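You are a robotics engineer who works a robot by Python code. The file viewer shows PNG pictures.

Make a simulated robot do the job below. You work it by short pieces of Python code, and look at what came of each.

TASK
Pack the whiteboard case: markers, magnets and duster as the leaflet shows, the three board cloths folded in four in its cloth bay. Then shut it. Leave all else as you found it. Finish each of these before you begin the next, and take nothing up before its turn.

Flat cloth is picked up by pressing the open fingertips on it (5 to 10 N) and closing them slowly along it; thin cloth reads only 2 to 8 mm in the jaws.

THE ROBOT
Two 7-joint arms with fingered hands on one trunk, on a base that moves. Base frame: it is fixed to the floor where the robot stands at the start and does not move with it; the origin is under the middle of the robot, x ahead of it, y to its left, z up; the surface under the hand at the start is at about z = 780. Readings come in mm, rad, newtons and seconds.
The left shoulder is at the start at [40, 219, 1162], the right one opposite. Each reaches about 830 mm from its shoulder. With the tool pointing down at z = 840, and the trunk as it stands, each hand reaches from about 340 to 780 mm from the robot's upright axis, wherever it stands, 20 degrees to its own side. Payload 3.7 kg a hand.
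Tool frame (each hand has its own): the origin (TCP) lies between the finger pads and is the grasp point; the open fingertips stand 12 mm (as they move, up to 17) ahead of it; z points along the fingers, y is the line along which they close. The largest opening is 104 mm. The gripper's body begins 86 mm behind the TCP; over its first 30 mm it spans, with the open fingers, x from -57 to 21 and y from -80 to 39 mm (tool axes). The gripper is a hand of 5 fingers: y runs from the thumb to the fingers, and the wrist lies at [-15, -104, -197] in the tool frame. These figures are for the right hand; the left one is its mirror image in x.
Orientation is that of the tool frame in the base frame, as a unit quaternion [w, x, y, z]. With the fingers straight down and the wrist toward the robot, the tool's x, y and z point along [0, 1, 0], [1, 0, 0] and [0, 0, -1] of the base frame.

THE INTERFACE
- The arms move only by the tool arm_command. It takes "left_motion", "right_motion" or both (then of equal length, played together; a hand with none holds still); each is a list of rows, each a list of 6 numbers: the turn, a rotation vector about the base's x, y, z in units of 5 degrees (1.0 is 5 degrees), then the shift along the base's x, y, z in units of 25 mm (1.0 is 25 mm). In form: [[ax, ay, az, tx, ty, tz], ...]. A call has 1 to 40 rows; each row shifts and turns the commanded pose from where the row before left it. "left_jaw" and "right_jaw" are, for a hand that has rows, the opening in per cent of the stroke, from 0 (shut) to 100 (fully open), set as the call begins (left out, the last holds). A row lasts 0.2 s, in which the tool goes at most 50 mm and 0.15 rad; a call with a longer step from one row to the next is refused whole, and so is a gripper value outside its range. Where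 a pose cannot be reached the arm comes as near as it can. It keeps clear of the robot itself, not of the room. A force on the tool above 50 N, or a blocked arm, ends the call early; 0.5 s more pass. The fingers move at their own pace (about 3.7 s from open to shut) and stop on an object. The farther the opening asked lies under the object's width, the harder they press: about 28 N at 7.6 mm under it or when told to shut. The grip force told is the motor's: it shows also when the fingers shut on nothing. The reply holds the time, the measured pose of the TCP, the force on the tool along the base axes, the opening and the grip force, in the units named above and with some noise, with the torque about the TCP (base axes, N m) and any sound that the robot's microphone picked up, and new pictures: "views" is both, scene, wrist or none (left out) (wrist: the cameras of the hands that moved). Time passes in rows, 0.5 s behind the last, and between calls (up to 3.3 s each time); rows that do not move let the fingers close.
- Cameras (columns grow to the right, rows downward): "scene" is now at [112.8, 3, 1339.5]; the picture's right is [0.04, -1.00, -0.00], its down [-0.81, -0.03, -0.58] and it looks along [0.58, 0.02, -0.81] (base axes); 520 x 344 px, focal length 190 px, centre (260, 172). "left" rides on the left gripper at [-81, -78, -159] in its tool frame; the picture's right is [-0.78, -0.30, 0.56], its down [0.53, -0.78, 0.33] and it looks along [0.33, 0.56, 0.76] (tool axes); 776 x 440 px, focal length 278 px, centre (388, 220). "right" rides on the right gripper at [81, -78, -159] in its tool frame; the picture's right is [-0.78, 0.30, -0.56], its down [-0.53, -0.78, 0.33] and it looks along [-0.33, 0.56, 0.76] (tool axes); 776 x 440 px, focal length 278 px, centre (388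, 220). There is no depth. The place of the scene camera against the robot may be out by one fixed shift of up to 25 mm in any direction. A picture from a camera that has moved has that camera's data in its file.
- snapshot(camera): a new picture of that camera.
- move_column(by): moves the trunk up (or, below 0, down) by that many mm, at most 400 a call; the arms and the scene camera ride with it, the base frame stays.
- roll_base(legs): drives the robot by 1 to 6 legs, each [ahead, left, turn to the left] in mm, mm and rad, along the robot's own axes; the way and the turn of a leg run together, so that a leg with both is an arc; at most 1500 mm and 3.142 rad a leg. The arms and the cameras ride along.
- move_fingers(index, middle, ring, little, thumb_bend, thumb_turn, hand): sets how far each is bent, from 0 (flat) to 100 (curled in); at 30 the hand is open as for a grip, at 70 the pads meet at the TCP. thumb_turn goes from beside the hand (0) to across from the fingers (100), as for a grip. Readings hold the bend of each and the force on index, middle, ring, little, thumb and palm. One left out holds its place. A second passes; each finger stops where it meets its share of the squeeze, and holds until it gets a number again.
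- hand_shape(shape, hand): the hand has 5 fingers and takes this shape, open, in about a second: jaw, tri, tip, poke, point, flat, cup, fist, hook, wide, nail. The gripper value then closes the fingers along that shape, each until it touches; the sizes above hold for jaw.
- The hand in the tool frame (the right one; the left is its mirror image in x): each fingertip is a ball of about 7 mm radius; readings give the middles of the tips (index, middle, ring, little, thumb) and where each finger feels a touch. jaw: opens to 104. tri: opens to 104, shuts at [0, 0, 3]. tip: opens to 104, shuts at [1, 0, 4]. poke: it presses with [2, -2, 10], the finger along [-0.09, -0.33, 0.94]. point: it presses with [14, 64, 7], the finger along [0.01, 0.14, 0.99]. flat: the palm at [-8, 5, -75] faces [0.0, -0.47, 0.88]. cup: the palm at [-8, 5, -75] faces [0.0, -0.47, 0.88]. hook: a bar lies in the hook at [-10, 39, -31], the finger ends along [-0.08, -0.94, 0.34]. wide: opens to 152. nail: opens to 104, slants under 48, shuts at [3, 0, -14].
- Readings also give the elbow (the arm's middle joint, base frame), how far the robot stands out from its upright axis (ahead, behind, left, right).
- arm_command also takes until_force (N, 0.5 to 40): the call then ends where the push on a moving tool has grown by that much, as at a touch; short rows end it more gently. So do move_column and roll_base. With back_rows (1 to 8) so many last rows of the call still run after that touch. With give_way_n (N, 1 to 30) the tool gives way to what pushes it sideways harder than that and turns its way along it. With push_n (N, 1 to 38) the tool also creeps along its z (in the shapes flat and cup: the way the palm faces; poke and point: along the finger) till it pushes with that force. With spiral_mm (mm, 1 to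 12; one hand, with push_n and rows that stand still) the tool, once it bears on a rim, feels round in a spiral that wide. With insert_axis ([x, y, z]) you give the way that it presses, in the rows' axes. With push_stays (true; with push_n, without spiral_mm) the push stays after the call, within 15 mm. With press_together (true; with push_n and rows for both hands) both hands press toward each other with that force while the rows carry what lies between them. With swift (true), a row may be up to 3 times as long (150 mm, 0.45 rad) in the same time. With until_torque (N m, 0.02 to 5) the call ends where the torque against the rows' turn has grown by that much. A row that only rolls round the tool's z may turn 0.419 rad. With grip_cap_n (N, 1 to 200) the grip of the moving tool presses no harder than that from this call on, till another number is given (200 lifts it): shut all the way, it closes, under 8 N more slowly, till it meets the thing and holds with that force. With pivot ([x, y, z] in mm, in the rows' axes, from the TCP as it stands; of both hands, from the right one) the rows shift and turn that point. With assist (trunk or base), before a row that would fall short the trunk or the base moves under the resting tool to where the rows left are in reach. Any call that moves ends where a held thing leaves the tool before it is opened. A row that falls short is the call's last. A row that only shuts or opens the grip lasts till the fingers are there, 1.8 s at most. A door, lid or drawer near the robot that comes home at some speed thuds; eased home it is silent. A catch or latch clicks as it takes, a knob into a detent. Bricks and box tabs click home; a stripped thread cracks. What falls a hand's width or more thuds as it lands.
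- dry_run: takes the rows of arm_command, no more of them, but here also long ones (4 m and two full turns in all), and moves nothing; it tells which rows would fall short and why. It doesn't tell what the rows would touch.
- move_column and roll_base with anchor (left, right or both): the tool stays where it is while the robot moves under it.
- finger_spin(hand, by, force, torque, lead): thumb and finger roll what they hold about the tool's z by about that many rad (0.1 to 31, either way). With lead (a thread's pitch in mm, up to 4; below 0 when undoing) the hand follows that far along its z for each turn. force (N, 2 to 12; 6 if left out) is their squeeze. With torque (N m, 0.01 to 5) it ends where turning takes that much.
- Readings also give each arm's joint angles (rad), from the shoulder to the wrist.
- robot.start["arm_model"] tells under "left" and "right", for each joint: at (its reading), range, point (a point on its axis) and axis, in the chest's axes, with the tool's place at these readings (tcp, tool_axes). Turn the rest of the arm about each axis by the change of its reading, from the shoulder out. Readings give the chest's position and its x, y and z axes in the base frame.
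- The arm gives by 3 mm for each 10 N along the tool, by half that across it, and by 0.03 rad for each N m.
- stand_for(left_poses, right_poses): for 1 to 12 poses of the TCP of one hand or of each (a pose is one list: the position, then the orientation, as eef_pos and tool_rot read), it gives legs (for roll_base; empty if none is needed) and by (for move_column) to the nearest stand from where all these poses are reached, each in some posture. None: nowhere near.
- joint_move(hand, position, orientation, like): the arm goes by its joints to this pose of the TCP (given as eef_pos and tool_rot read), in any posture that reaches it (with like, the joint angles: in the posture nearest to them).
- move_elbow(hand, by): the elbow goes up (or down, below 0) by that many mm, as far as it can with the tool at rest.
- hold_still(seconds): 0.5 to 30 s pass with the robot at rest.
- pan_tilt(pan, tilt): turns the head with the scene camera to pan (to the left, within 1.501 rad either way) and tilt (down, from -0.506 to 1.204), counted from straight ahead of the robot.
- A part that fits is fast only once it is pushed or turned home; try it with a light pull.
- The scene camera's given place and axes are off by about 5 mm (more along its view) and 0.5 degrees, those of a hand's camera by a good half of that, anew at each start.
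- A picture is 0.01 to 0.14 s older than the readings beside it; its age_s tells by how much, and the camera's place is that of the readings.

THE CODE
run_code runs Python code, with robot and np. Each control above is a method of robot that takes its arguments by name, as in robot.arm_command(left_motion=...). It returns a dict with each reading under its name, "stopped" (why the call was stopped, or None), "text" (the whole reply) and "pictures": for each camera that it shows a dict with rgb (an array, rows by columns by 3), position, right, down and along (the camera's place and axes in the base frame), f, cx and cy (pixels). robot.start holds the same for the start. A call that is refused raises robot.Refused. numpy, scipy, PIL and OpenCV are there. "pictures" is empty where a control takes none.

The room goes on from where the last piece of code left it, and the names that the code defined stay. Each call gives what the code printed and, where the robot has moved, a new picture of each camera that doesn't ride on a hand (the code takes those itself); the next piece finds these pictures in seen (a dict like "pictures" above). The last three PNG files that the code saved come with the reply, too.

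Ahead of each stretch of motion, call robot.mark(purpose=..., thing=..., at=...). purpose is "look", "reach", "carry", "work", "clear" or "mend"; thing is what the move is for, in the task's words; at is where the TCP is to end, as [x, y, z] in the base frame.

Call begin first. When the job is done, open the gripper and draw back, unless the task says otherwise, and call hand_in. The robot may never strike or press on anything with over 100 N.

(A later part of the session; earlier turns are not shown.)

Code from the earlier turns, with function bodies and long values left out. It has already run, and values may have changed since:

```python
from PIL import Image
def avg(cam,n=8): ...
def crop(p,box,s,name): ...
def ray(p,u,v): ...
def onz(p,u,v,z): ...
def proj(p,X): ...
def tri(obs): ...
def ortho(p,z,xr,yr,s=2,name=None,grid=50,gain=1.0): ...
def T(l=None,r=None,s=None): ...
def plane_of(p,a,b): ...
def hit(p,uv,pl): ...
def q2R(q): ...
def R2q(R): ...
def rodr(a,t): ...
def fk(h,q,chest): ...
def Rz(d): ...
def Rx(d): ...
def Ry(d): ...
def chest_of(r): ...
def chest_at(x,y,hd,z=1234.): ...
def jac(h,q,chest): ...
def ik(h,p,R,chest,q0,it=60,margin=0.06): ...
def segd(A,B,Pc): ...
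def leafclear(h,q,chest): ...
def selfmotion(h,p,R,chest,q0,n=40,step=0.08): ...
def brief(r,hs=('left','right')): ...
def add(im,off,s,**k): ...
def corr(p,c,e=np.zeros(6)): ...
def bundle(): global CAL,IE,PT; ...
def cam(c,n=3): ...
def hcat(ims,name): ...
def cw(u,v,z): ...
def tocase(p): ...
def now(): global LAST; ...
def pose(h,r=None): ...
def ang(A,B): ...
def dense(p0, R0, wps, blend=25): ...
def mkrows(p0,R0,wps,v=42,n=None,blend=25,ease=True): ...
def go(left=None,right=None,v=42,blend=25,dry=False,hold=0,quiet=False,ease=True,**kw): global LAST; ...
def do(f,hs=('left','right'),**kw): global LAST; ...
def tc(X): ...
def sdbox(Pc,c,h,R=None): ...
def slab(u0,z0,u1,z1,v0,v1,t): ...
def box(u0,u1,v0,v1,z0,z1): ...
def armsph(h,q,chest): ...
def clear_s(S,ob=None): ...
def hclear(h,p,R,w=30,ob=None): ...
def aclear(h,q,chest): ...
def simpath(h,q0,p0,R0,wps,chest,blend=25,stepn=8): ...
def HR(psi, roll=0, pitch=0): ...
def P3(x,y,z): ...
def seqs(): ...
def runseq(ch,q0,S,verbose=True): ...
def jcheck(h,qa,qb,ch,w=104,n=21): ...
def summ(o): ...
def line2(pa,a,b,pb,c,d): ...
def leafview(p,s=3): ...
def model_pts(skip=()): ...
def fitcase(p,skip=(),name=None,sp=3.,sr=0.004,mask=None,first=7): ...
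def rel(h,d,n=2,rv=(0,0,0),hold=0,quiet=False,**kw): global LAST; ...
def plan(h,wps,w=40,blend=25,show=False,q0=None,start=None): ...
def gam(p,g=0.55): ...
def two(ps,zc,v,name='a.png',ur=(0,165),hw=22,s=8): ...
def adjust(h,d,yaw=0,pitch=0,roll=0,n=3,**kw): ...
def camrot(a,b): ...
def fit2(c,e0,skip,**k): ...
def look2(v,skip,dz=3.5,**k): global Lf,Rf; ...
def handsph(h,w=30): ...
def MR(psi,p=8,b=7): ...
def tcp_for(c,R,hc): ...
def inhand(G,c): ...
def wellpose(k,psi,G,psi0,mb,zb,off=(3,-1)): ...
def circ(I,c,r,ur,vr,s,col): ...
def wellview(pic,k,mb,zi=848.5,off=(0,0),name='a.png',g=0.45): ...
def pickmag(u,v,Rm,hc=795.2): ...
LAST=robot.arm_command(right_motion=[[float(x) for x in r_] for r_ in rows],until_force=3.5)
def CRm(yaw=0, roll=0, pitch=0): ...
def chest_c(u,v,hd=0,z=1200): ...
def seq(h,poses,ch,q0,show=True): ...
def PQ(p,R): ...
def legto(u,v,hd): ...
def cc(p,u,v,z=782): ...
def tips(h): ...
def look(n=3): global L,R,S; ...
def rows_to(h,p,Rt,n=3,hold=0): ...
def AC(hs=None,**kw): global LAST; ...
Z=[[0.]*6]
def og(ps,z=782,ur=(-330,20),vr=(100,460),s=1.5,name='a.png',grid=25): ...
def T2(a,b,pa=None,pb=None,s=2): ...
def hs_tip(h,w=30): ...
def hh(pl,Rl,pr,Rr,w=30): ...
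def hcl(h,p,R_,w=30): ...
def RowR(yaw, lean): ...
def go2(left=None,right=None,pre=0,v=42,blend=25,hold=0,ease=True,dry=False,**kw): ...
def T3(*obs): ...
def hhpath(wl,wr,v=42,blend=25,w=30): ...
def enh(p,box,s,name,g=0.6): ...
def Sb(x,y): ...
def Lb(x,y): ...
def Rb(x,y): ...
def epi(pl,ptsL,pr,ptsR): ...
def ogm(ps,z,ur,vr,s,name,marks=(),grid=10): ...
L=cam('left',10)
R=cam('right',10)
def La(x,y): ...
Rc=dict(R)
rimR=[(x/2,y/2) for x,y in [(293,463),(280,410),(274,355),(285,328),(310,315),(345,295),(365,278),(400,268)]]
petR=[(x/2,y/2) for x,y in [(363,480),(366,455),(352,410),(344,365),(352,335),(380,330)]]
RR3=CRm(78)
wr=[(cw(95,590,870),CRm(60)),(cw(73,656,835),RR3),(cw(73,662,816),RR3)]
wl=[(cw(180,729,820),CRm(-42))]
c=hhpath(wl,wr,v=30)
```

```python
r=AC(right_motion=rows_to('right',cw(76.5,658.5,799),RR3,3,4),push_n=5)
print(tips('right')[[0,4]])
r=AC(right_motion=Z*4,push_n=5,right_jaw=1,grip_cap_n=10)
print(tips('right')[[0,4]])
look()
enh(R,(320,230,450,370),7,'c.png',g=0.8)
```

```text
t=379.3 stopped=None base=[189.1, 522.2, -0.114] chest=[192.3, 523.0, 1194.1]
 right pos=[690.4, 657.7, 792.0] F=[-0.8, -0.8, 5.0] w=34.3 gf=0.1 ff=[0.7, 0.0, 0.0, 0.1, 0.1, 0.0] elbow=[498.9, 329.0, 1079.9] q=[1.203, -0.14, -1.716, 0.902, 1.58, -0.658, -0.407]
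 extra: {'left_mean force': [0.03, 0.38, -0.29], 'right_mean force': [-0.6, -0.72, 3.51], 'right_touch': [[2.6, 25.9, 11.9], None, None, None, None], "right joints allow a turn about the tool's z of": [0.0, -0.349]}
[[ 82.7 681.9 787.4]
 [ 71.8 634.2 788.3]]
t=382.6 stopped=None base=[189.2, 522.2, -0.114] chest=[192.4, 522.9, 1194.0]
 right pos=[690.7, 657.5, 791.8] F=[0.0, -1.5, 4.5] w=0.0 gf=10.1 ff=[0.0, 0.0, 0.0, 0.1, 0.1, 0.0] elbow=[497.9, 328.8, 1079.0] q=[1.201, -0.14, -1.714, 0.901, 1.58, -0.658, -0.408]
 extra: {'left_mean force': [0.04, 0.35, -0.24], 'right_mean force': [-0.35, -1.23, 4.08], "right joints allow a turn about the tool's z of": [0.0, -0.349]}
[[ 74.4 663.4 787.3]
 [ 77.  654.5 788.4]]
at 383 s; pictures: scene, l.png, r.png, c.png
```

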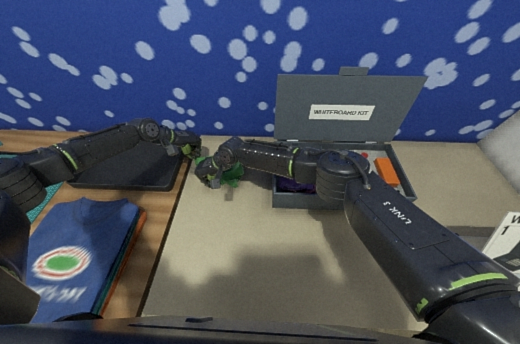

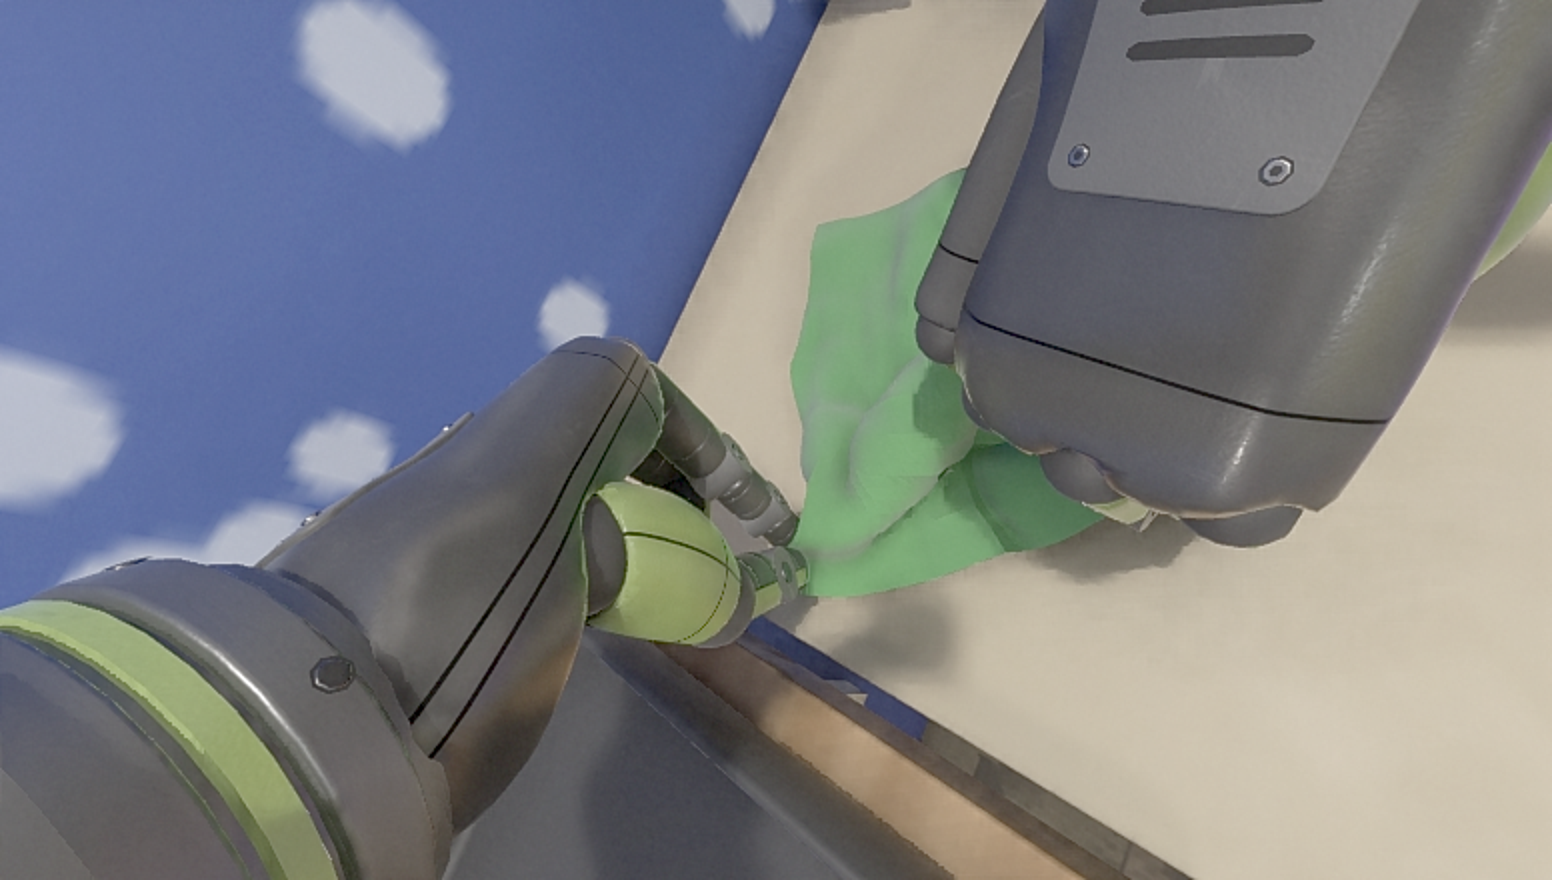

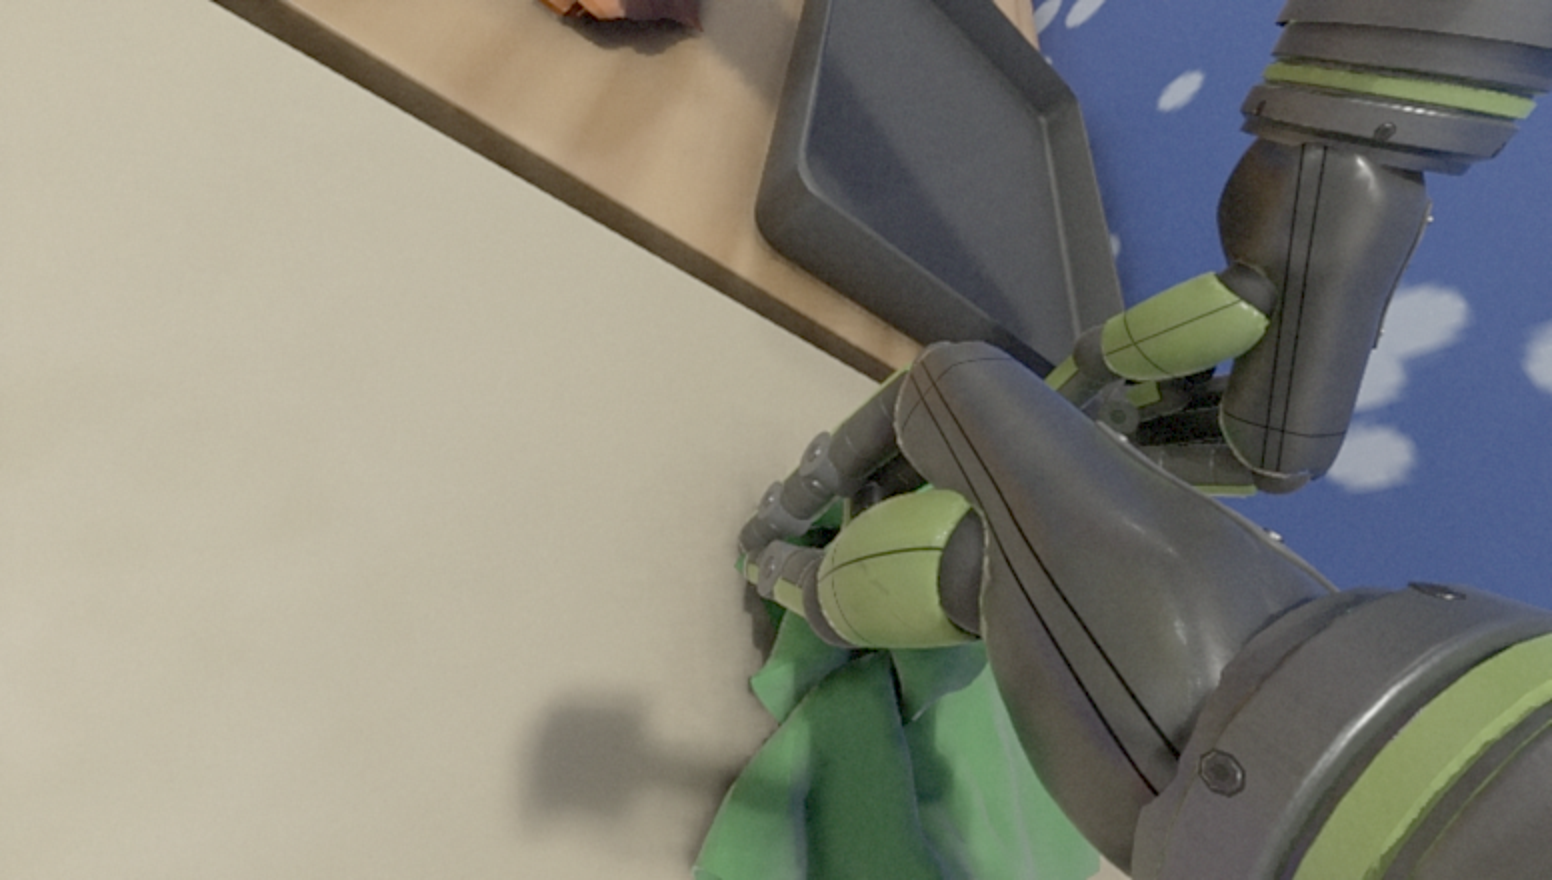

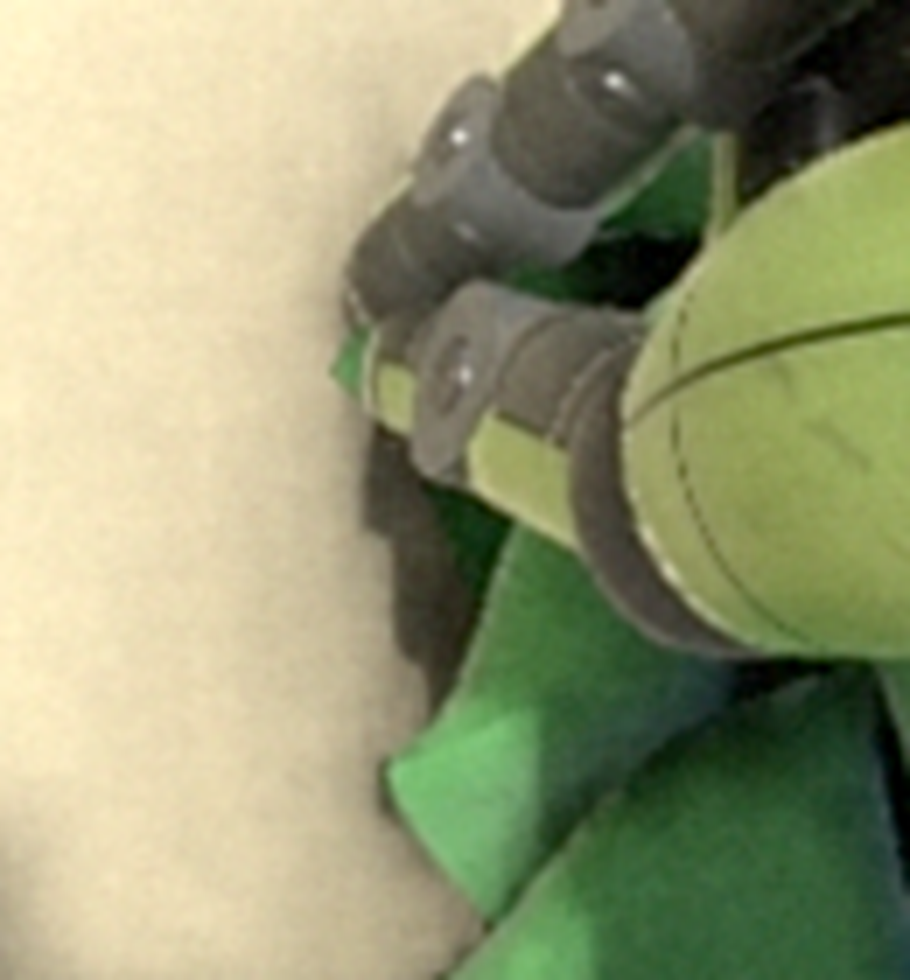

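```python
robot.mark(purpose='work',thing='green board cloth',at=list(cw(62,650,815)))
r=go2(None,[(cw(72,657,806),RR3),(cw(60,650,816),RR3)],v=10)
print(tips('right')[[0,4]])
look()
enh(R,(320,230,450,370),7,'c.png',g=0.8)
```

```text
t=384.1 stopped=None base=[189.1, 522.2, -0.114] chest=[192.8, 523.1, 1194.9]
 right pos=[671.5, 650.7, 813.8] F=[0.0, -0.4, -0.1] w=0.0 gf=3.0 ff=[0.0, 0.1, 0.0, 0.0, 0.0, 0.0] elbow=[498.0, 301.2, 1076.0] q=[1.185, -0.049, -1.618, 1.105, 1.379, -0.737, -0.241]
 extra: {"right joints allow a turn about the tool's z of": [1.571, -0.698]}
[[ 58.5 655.5 810.1]
 [ 59.9 645.1 810.5]]
at 384 s; pictures: scene, l.png, r.png, c.png
```

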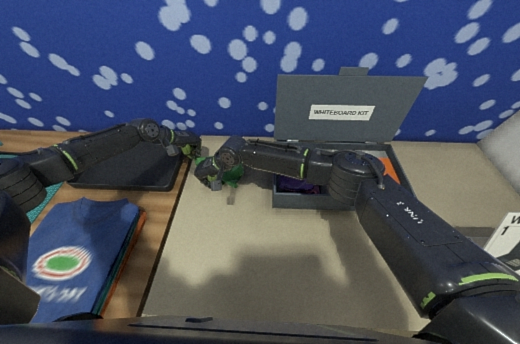

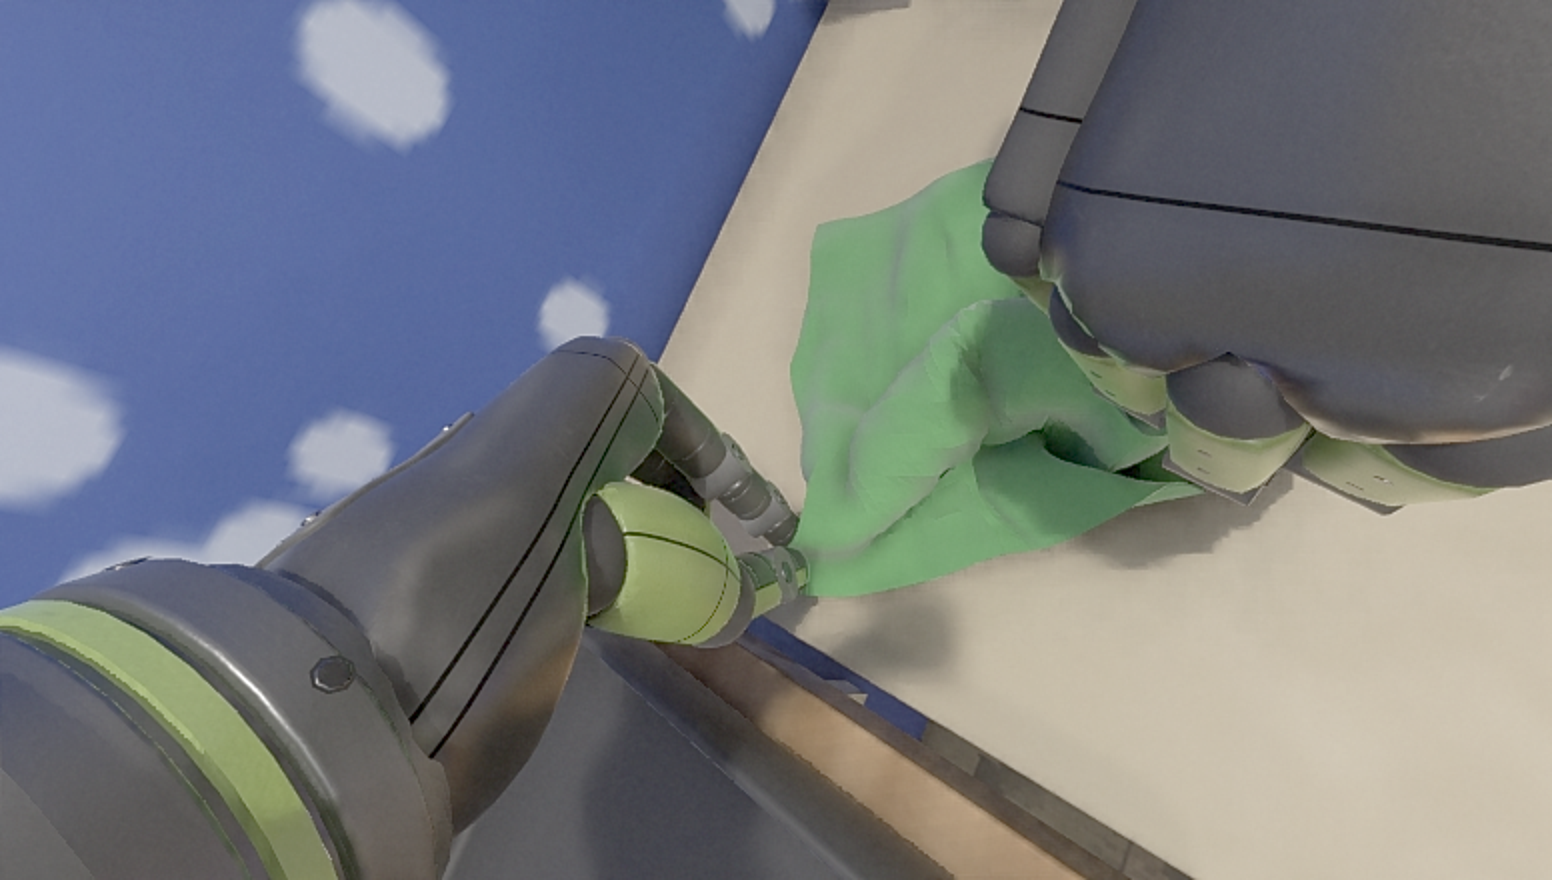

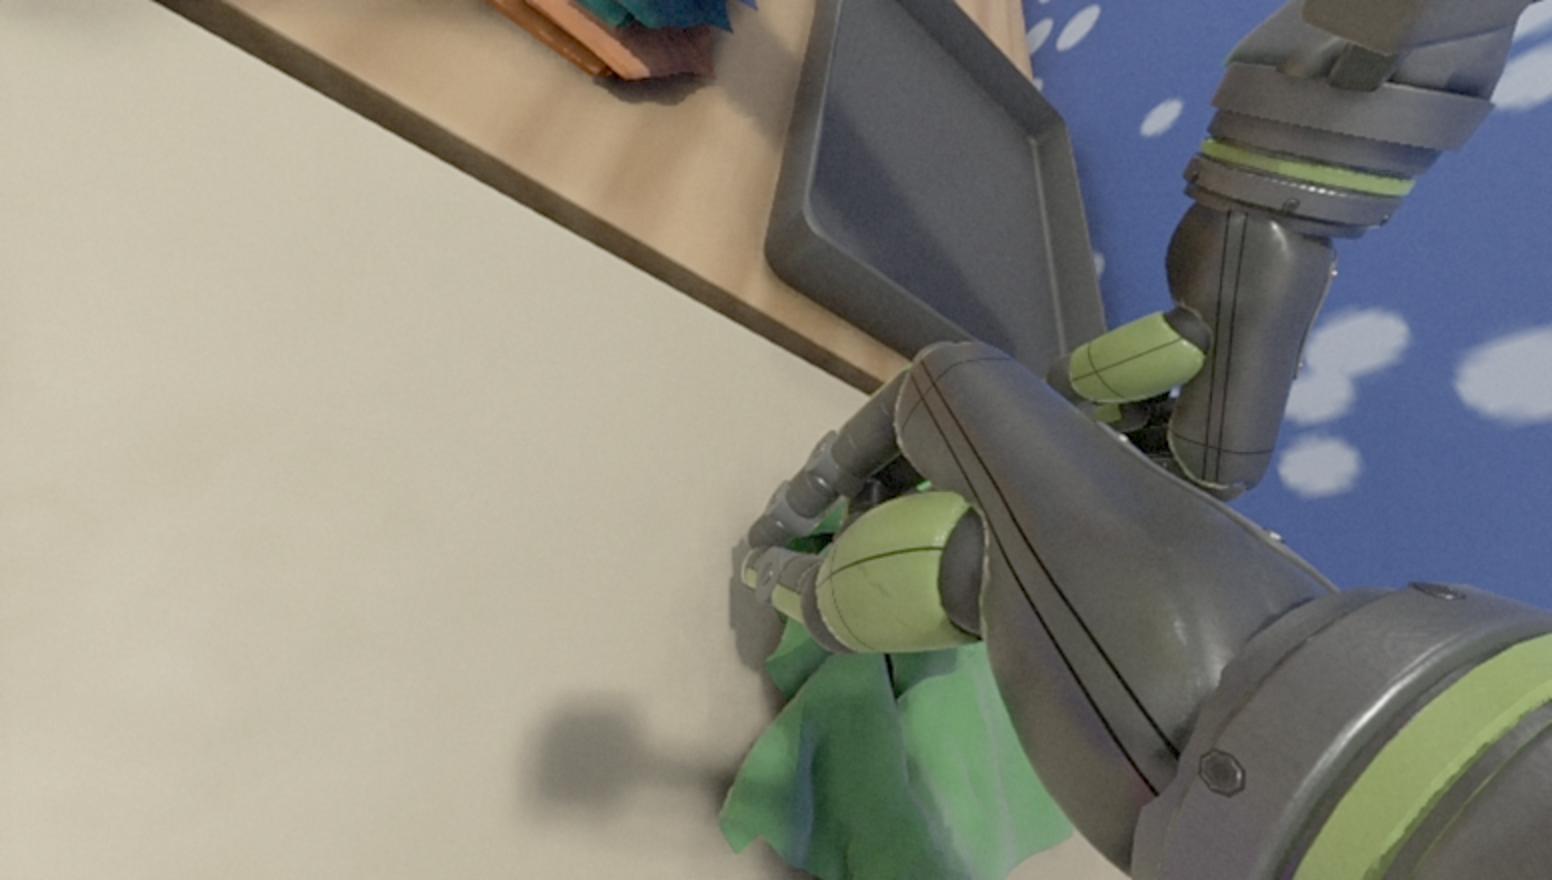

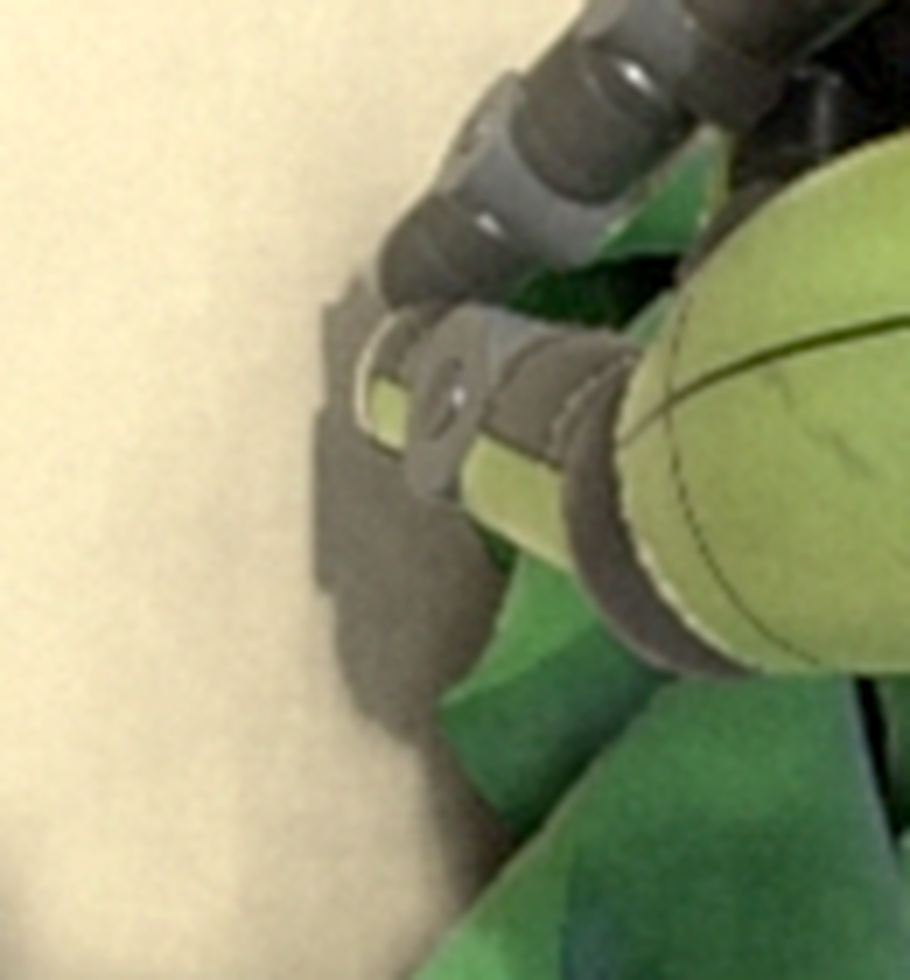

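```python
for yaw,pitch in((-30,0),(-30,30),(-45,30),(-30,50),(-10,30)):
    print(yaw,pitch)
    wl=[(cw(160,720,900),CRm(-40,0,pitch*0.3)),(cw(80,690,1030),CRm(yaw,0,pitch*0.8)),(cw(50,680,1110),CRm(yaw,0,pitch))]
    plan('left',wl)
for yaw,roll in((20,45),(0,60),(30,60),(0,80)):
    print('R',yaw,roll)
    wr=[(cw(40,590,850),CRm(60,10)),(cw(20,540,890),CRm(yaw,roll))]
    q=plan('right',wr)
    plan('right',[(cw(50,640,880),CRm(yaw,roll))],q0=q,start=wr[-1])
```

```text
-30 0
left fail 0 arm (177.1, 'wallB', 17) hand (98.6, 'wallB', 9) @0/34 lim 0.48 j4 jump 0.05 min|q6| 0.64 q [1.82, 1.12, -1.48, 2.04, 1.55, -1.21, 0.45] elbow [ 436.  995. 1235.]
-30 30
left fail 0 arm (177.1, 'wallB', 17) hand (98.6, 'wallB', 9) @0/34 lim 0.18 j4 jump 0.06 min|q6| 0.50 q [1.5, 1.45, -1.35, 2.33, 1.07, -0.62, 0.65] elbow [ 349. 1041. 1194.]
-45 30
left fail 0 arm (177.1, 'wallB', 17) hand (98.6, 'wallB', 9) @0/34 lim 0.35 j4 jump 0.05 min|q6| 0.48 q [1.5, 1.45, -1.37, 2.16, 1.76, -0.52, -0.14] elbow [ 349. 1041. 1194.]
-30 50
left fail 0 arm (177.1, 'wallB', 17) hand (98.6, 'wallB', 9) @0/34 lim 0.12 j4 jump 0.12 min|q6| 0.25 q [0.45, 1.55, -0.61, 2.39, -0.23, -0.31, 1.69] elbow [ 313. 1049. 1185.]
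-10 30
left fail 0 arm (177.1, 'wallB', 17) hand (98.6, 'wallB', 9) @0/38 lim 0.03 j4 jump 0.11 min|q6| 0.52 q [1.44, 1.3, -1.27, 2.48, 0.64, -1.12, 1.2] elbow [ 391. 1024. 1187.]
R 20 45
right fail 0 arm (45.5, 'leaf', 8) hand (36.7, 'lwall', 6) @42/44 lim 0.35 j2 jump 0.05 min|q6| 0.64 q [0.87, 0.56, -1.29, 1.86, 0.85, -0.64, 1.19] elbow [ 402.  125. 1020.]
right fail 0 arm (45.5, 'leaf', 8) hand (36.7, 'lwall', 6) @0/12 lim 0.63 j2 jump 0.03 min|q6| 0.64 q [0.91, 0.23, -1.31, 1.55, 0.78, -0.66, 1.21] elbow [ 447.  219. 1007.]
R 0 60
right fail 0 arm (57.7, 'leaf', 8) hand (8.3, 'lwall', 6) @56/57 lim 0.35 j2 jump 0.05 min|q6| 0.61 q [0.39, 0.48, -0.95, 1.96, 0.33, -0.64, 1.53] elbow [311. 157. 933.]
right fail 0 arm (60.0, 'lwall', 19) hand (8.3, 'lwall', 6) @0/12 lim 0.55 j2 jump 0.03 min|q6| 0.64 q [0.47, 0.15, -0.99, 1.66, 0.22, -0.65, 1.53] elbow [354. 252. 920.]
R 30 60
right fail 0 arm (40.2, 'front', 19) hand (14.7, 'lwall', 3) @45/46 lim 0.35 j2 jump 0.05 min|q6| 0.48 q [0.84, 0.56, -1.28, 1.62, 1.78, -0.48, 0.32] elbow [ 399.  127. 1015.]
right fail 0 arm (25.8, 'lwall', 19) hand (14.7, 'lwall', 3) @0/12 lim 0.64 j2 jump 0.04 min|q6| 0.46 q [0.91, 0.24, -1.32, 1.31, 1.73, -0.46, 0.35] elbow [ 446.  217. 1007.]
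R 0 80
right fail 0 arm (13.1, 'front', 19) hand (-22.8, 'front', 3) @61/65 lim 0.35 j2 jump 0.05 min|q6| 0.20 q [0.23, 0.43, -0.83, 1.8, 0.82, -0.2, 1.11] elbow [270. 173. 913.]
right fail 0 arm (-5.5, 'front', 19) hand (-18.0, 'lwall', 3) @0/12 lim 0.51 j2 jump 0.03 min|q6| 0.20 q [0.31, 0.11, -0.84, 1.52, 0.69, -0.23, 1.07] elbow [310. 270. 898.]
at 384 s; pictures: none, as the robot has not moved
```

```python
wl=[(cw(180,729,845),CRm(-42)),(cw(160,715,920),CRm(-40)),(cw(80,690,1050),CRm(-35)),(cw(40,680,1135),CRm(-35))]
wr=[(cw(30,590,850),CRm(65,8)),(cw(10,540,900),CRm(35,28)),(cw(5,535,935),CRm(20,40))]
plan('left',wl);plan('right',wr);c=hhpath(wl,wr,v=30);print(c)
if min(c)>15:
    robot.mark(purpose='work',thing='green board cloth',at=list(cw(40,680,1135)))
    r=go2(wl,wr,v=30,right_jaw=30,hold=3)
    print(tips('left')[[0,4]])
    look()
```

```text
left fail 0 arm (176.7, 'wallB', 17) hand (98.6, 'wallB', 9) @0/37 lim 0.50 j4 jump 0.04 min|q6| 0.64 q [1.87, 1.12, -1.45, 2.01, 1.66, -1.25, 0.33] elbow [ 433.  996. 1242.]
right fail 0 arm (41.4, 'leaf', 8) hand (69.9, 'lwall', 23) @31/42 lim 0.35 j2 jump 0.06 min|q6| 0.74 q [0.99, 0.58, -1.31, 2.01, 0.8, -0.82, 1.32] elbow [ 418.  117. 1049.]
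[71.4, 92.9, 109.8, 119.4, 124.5, 124.8, 124.1, 125.6, 130.6, 138.6, 147.8, 157.7, 169.2, 179.3, 184.0]
t=387.9 stopped=None base=[189.2, 522.2, -0.114] chest=[191.6, 522.1, 1194.9]
 left pos=[655.8, 683.4, 1135.3] F=[0.3, 0.4, -0.7] w=0.0 gf=10.1 ff=[0.1, 0.0, 0.1, 0.0, 0.0, 0.0] elbow=[430.0, 993.9, 1242.0] q=[1.859, 1.131, -1.431, 2.023, 1.644, -1.262, 0.34]
 right pos=[603.7, 542.9, 935.5] F=[0.5, 0.3, 0.9] w=31.8 gf=0.1 ff=[0.0, 0.0, 0.0, 0.0, 0.0, 0.0] elbow=[417.1, 115.1, 1048.0] q=[0.986, 0.583, -1.302, 2.016, 0.813, -0.831, 1.319]
 extra: {'left_mean force': [0.03, 0.46, -0.58], 'right_mean force': [0.52, 0.23, 0.93], "left joints allow a turn about the tool's z of": [2.967, -2.967], "right joints allow a turn about the tool's z of": [2.269, -0.349]}
[[  42.6  676.2 1132.1]
 [  34.4  687.6 1132.4]]
at 390 s; pictures: scene, l.png, r.png
```

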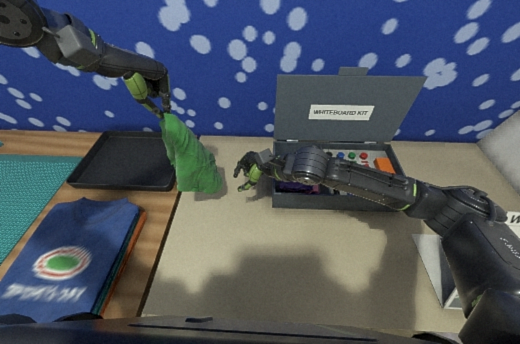

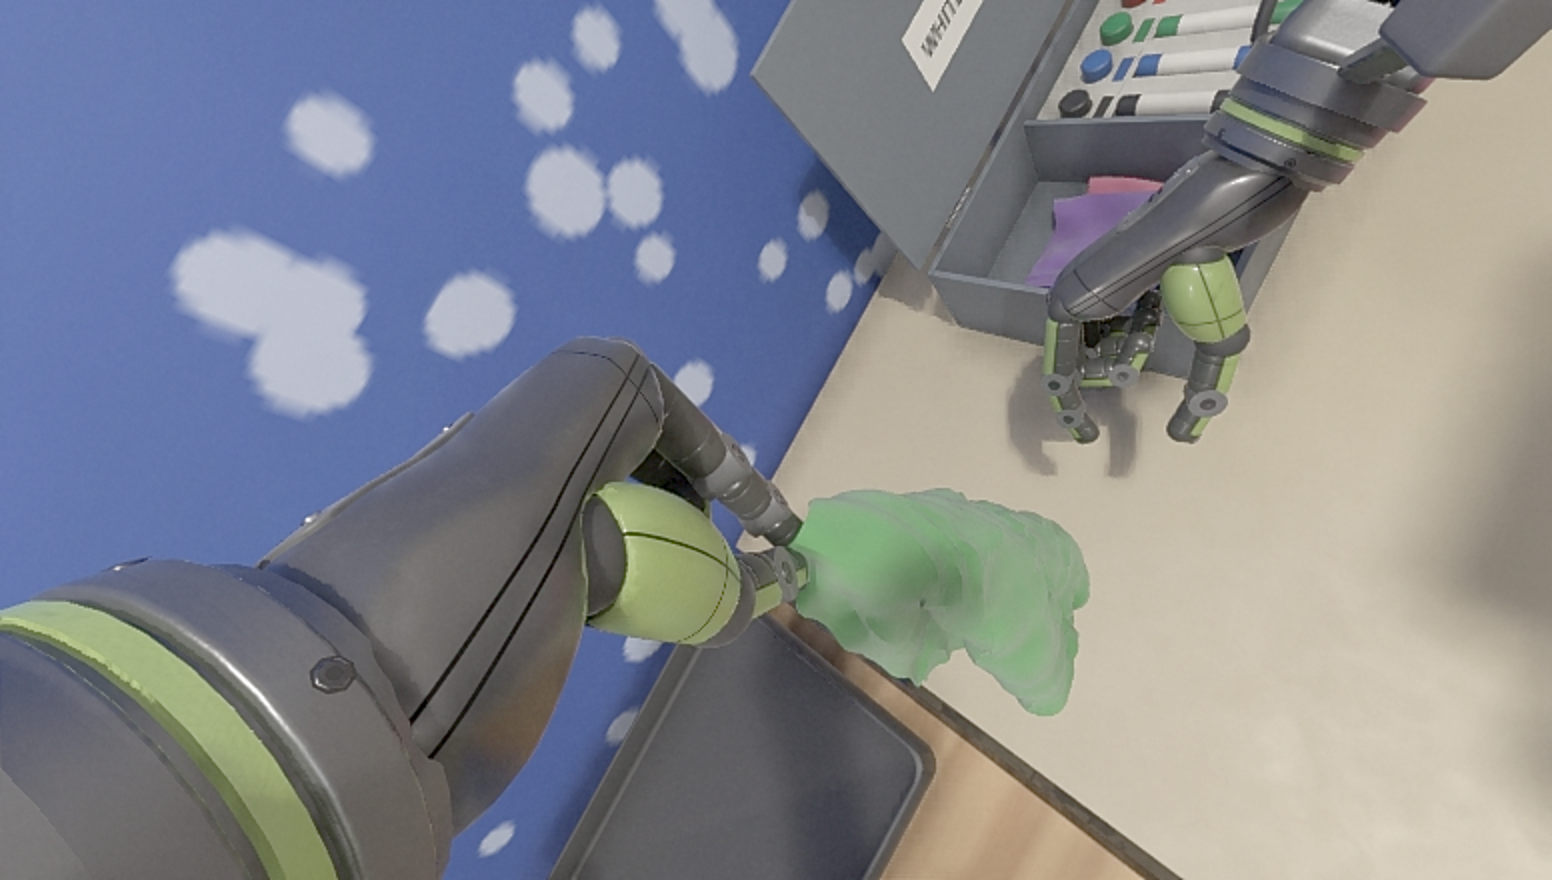

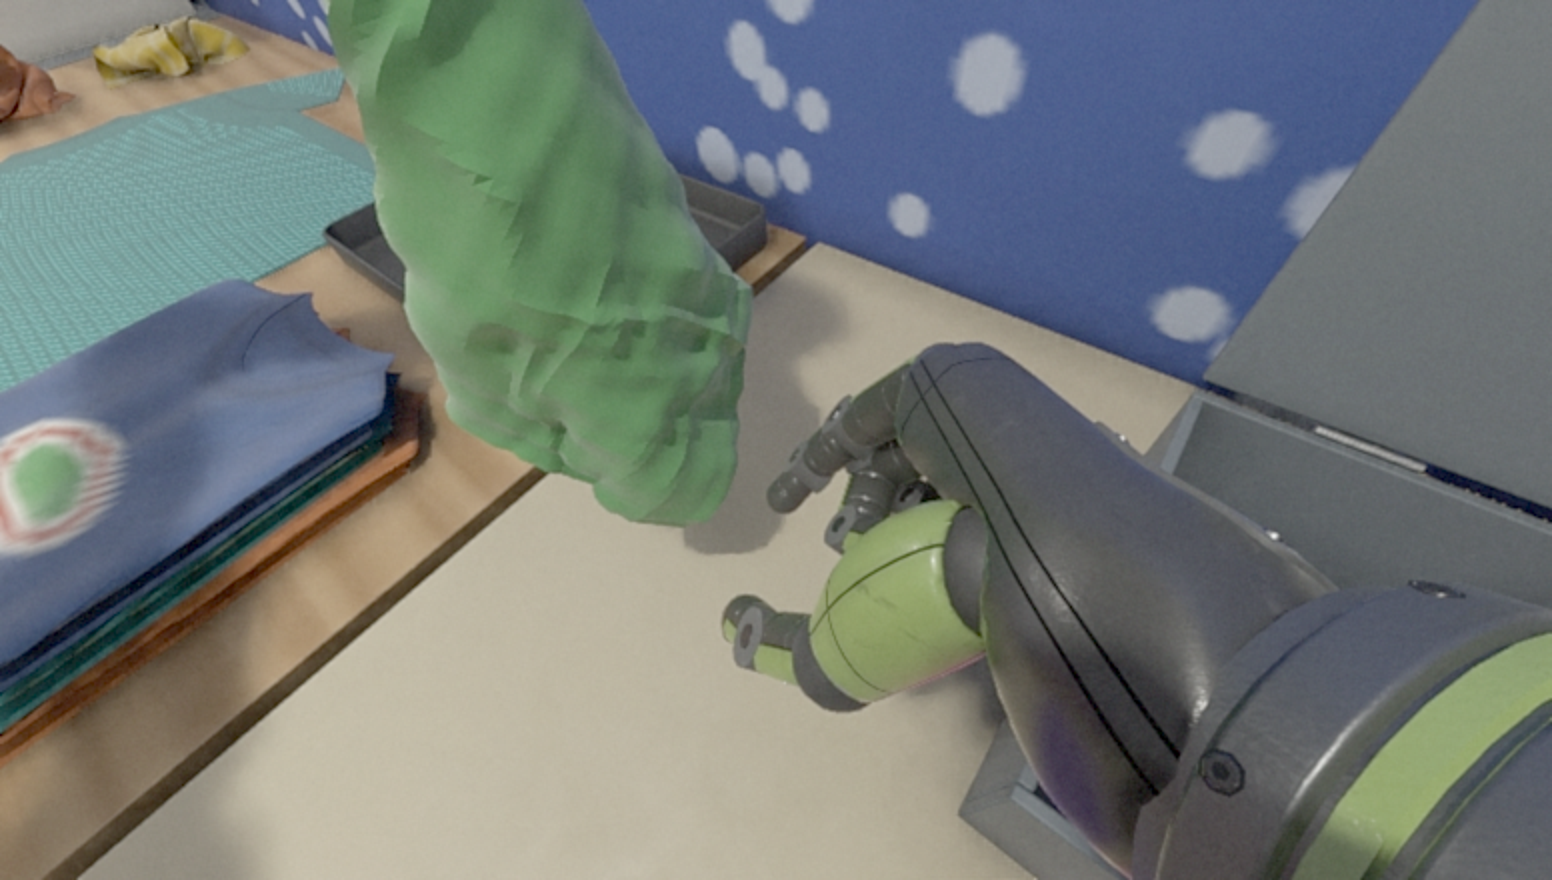

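```python
L=cam('left',8);R=cam('right',8);S=cam('scene',8)
enh(L,(380,225,570,375),7,'b.png',g=1.0); enh(R,(140,0,400,280),4,'c.png',g=1.0);enh(S,(140,90,250,210),9,'a.png',g=1.0)
print(T3((R,680/2,522/2),(S,215,192)),T3((R,450/2,410/2),(S,181,190)),T3((L,1045/2,712/2),(S,181,190)),T3((L,1045/2,712/2),(R,450/2,410/2)))
print(tc(L['position']),tc(R['position']),tc(S['position']))
```

```text
(array([ 20.2, 627.1, 829.1]), [0.2, 0.2]) (array([-28.4, 696.4, 926.8]), [3.2, 3.2]) (array([-19.7, 708.7, 902.6]), [2.8, 2.8]) (array([-24.1, 708.5, 920.1]), [0.5, 0.5])
[ -70.2  656.3 1293.7] [ -56.1  472.9 1109.5] [-293.   460.  1385.5]
at 390 s; pictures: b.png, c.png, a.png
```

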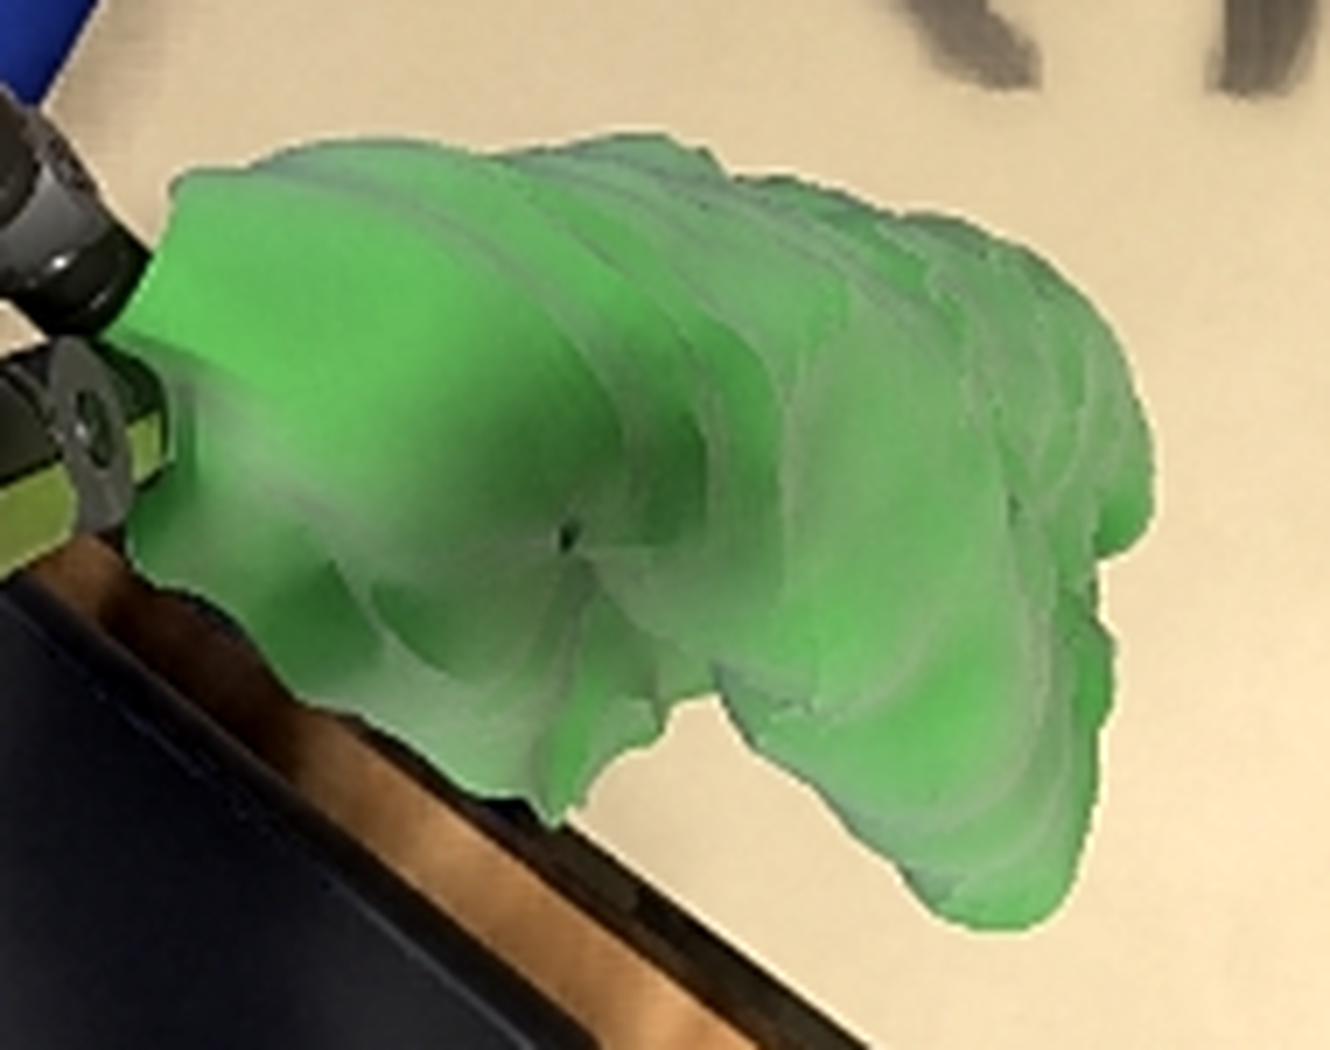

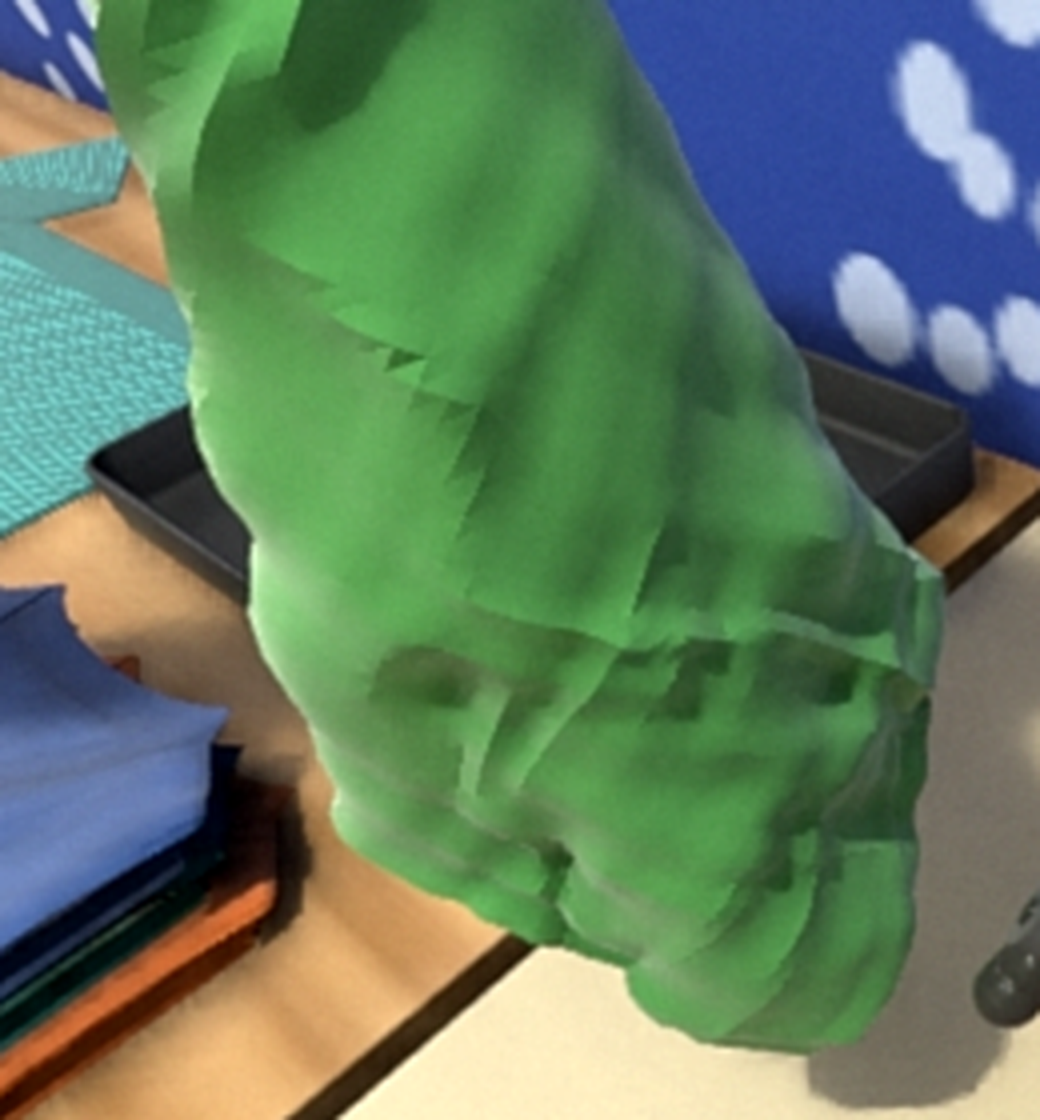

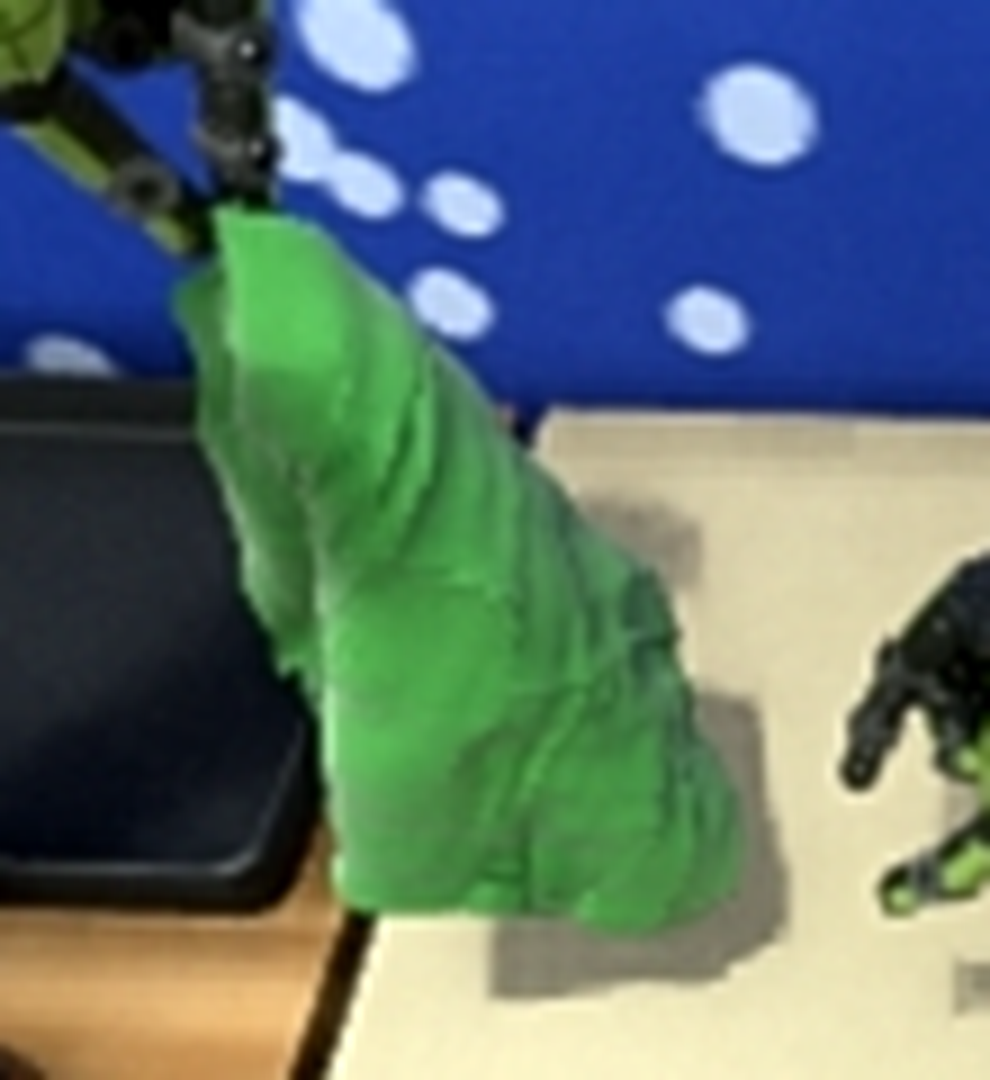

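```python
def Lb(x,y): return (380+x/7-0.5,225+y/7-0.5)
def Rb(x,y): return (140+x/4-0.5,y/4-0.5)
def Sb(x,y): return (140+x/9-0.5,90+y/9-0.5)
print('C1?',T3((R,*Rb(940,570)),(S,*Sb(655,570))),T3((R,*Rb(940,570)),(L,*Lb(670,135))),T3((R,*Rb(920,705)),(S,*Sb(680,635))),T3((R,*Rb(920,705)),(L,*Lb(715,155))))
print('tip',T3((L,*Lb(555,825)),(S,*Sb(280,670))))
print('C3?',T3((R,*Rb(335,805)),(S,*Sb(335,880))),T3((R,*Rb(335,805)),(L,*Lb(900,875))))
print('C2?',T3((R,*Rb(630,975)),(L,*Lb(1100,560))),T3((R,*Rb(630,975)),(S,*Sb(580,910))))
# visual hull slices
def gmask(p):
    a=p['rgb'].astype(int);return (a[...,1]>a[...,0]+12)&(a[...,1]>a[...,2]+12)
def projc(p,X):
    D=X-np.array(p['position']);z=D@np.array(p['along']);return p['cx']+p['f']*(D@np.array(p['right']))/z,p['cy']+p['f']*(D@np.array(p['down']))/z
import cv2
M=[cv2.dilate(cv2.morphologyEx(gmask(p).astype('uint8'),cv2.MORPH_CLOSE,np.ones((5,5),'uint8')),np.ones((2,2),'uint8')) for p in (L,R,S)]
U,V=np.meshgrid(np.arange(140,-80,-1.),np.arange(780,560,-1.),indexing='ij')
ims=[]
from PIL import ImageDraw
O=cw(0,0,0);eu=cw(1,0,0)-O;ev=cw(0,1,0)-O
for z in (1080,1040,1000,960,930,900,870,840):
    X=O+U[...,None]*eu+V[...,None]*ev+np.array([0,0,z]);im=np.zeros(U.shape+(3,),'uint8')
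    for k,p in enumerate((L,R,S)):
        x,y=projc(p,X);x=np.round(x).astype(int);y=np.round(y).astype(int);h,w=M[k].shape;ok=(x>=0)&(x<w)&(y>=0)&(y<h)
        m=np.where(ok,M[k][np.clip(y,0,h-1),np.clip(x,0,w-1)],1);im[...,k]=m*255
    I=Image.fromarray(im).resize((330,330));d=ImageDraw.Draw(I);d.text((5,5),str(z),fill='orange')
    for u in range(-50,141,50):d.line([0,(140-u)*1.5,330,(140-u)*1.5],fill='gray');d.text((0,(140-u)*1.5),str(u),fill='orange')
    for v in range(600,781,50):d.line([(780-v)*1.5,0,(780-v)*1.5,330],fill='gray');d.text(((780-v)*1.5,318),str(v),fill='orange')
    ims.append(I)
o=Image.new('RGB',(1320,660))
for i,I in enumerate(ims):o.paste(I,(330*(i%4),330*(i//4)))
o.save('a.png')
```

```text
C1? (array([102.7, 628.6, 938.2]), [3.0, 3.0]) (array([ 79.5, 614.3, 956. ]), [8.8, 8.8]) (array([ 84.5, 620.7, 917.7]), [1.5, 1.5]) (array([ 75.7, 614.3, 924.9]), [1.6, 1.6])
tip (array([ 31.3, 729.5, 962.9]), [0.0, 0.0])
C3? (array([-22.9, 709.4, 924.8]), [0.6, 0.6]) (array([-16.1, 710.7, 924.4]), [7.1, 7.1])
C2? (array([ -5.6, 648.8, 879.9]), [1.3, 1.3]) (array([ -5.3, 646.5, 882.1]), [0.6, 0.6])
at 390 s; pictures: a.png
```

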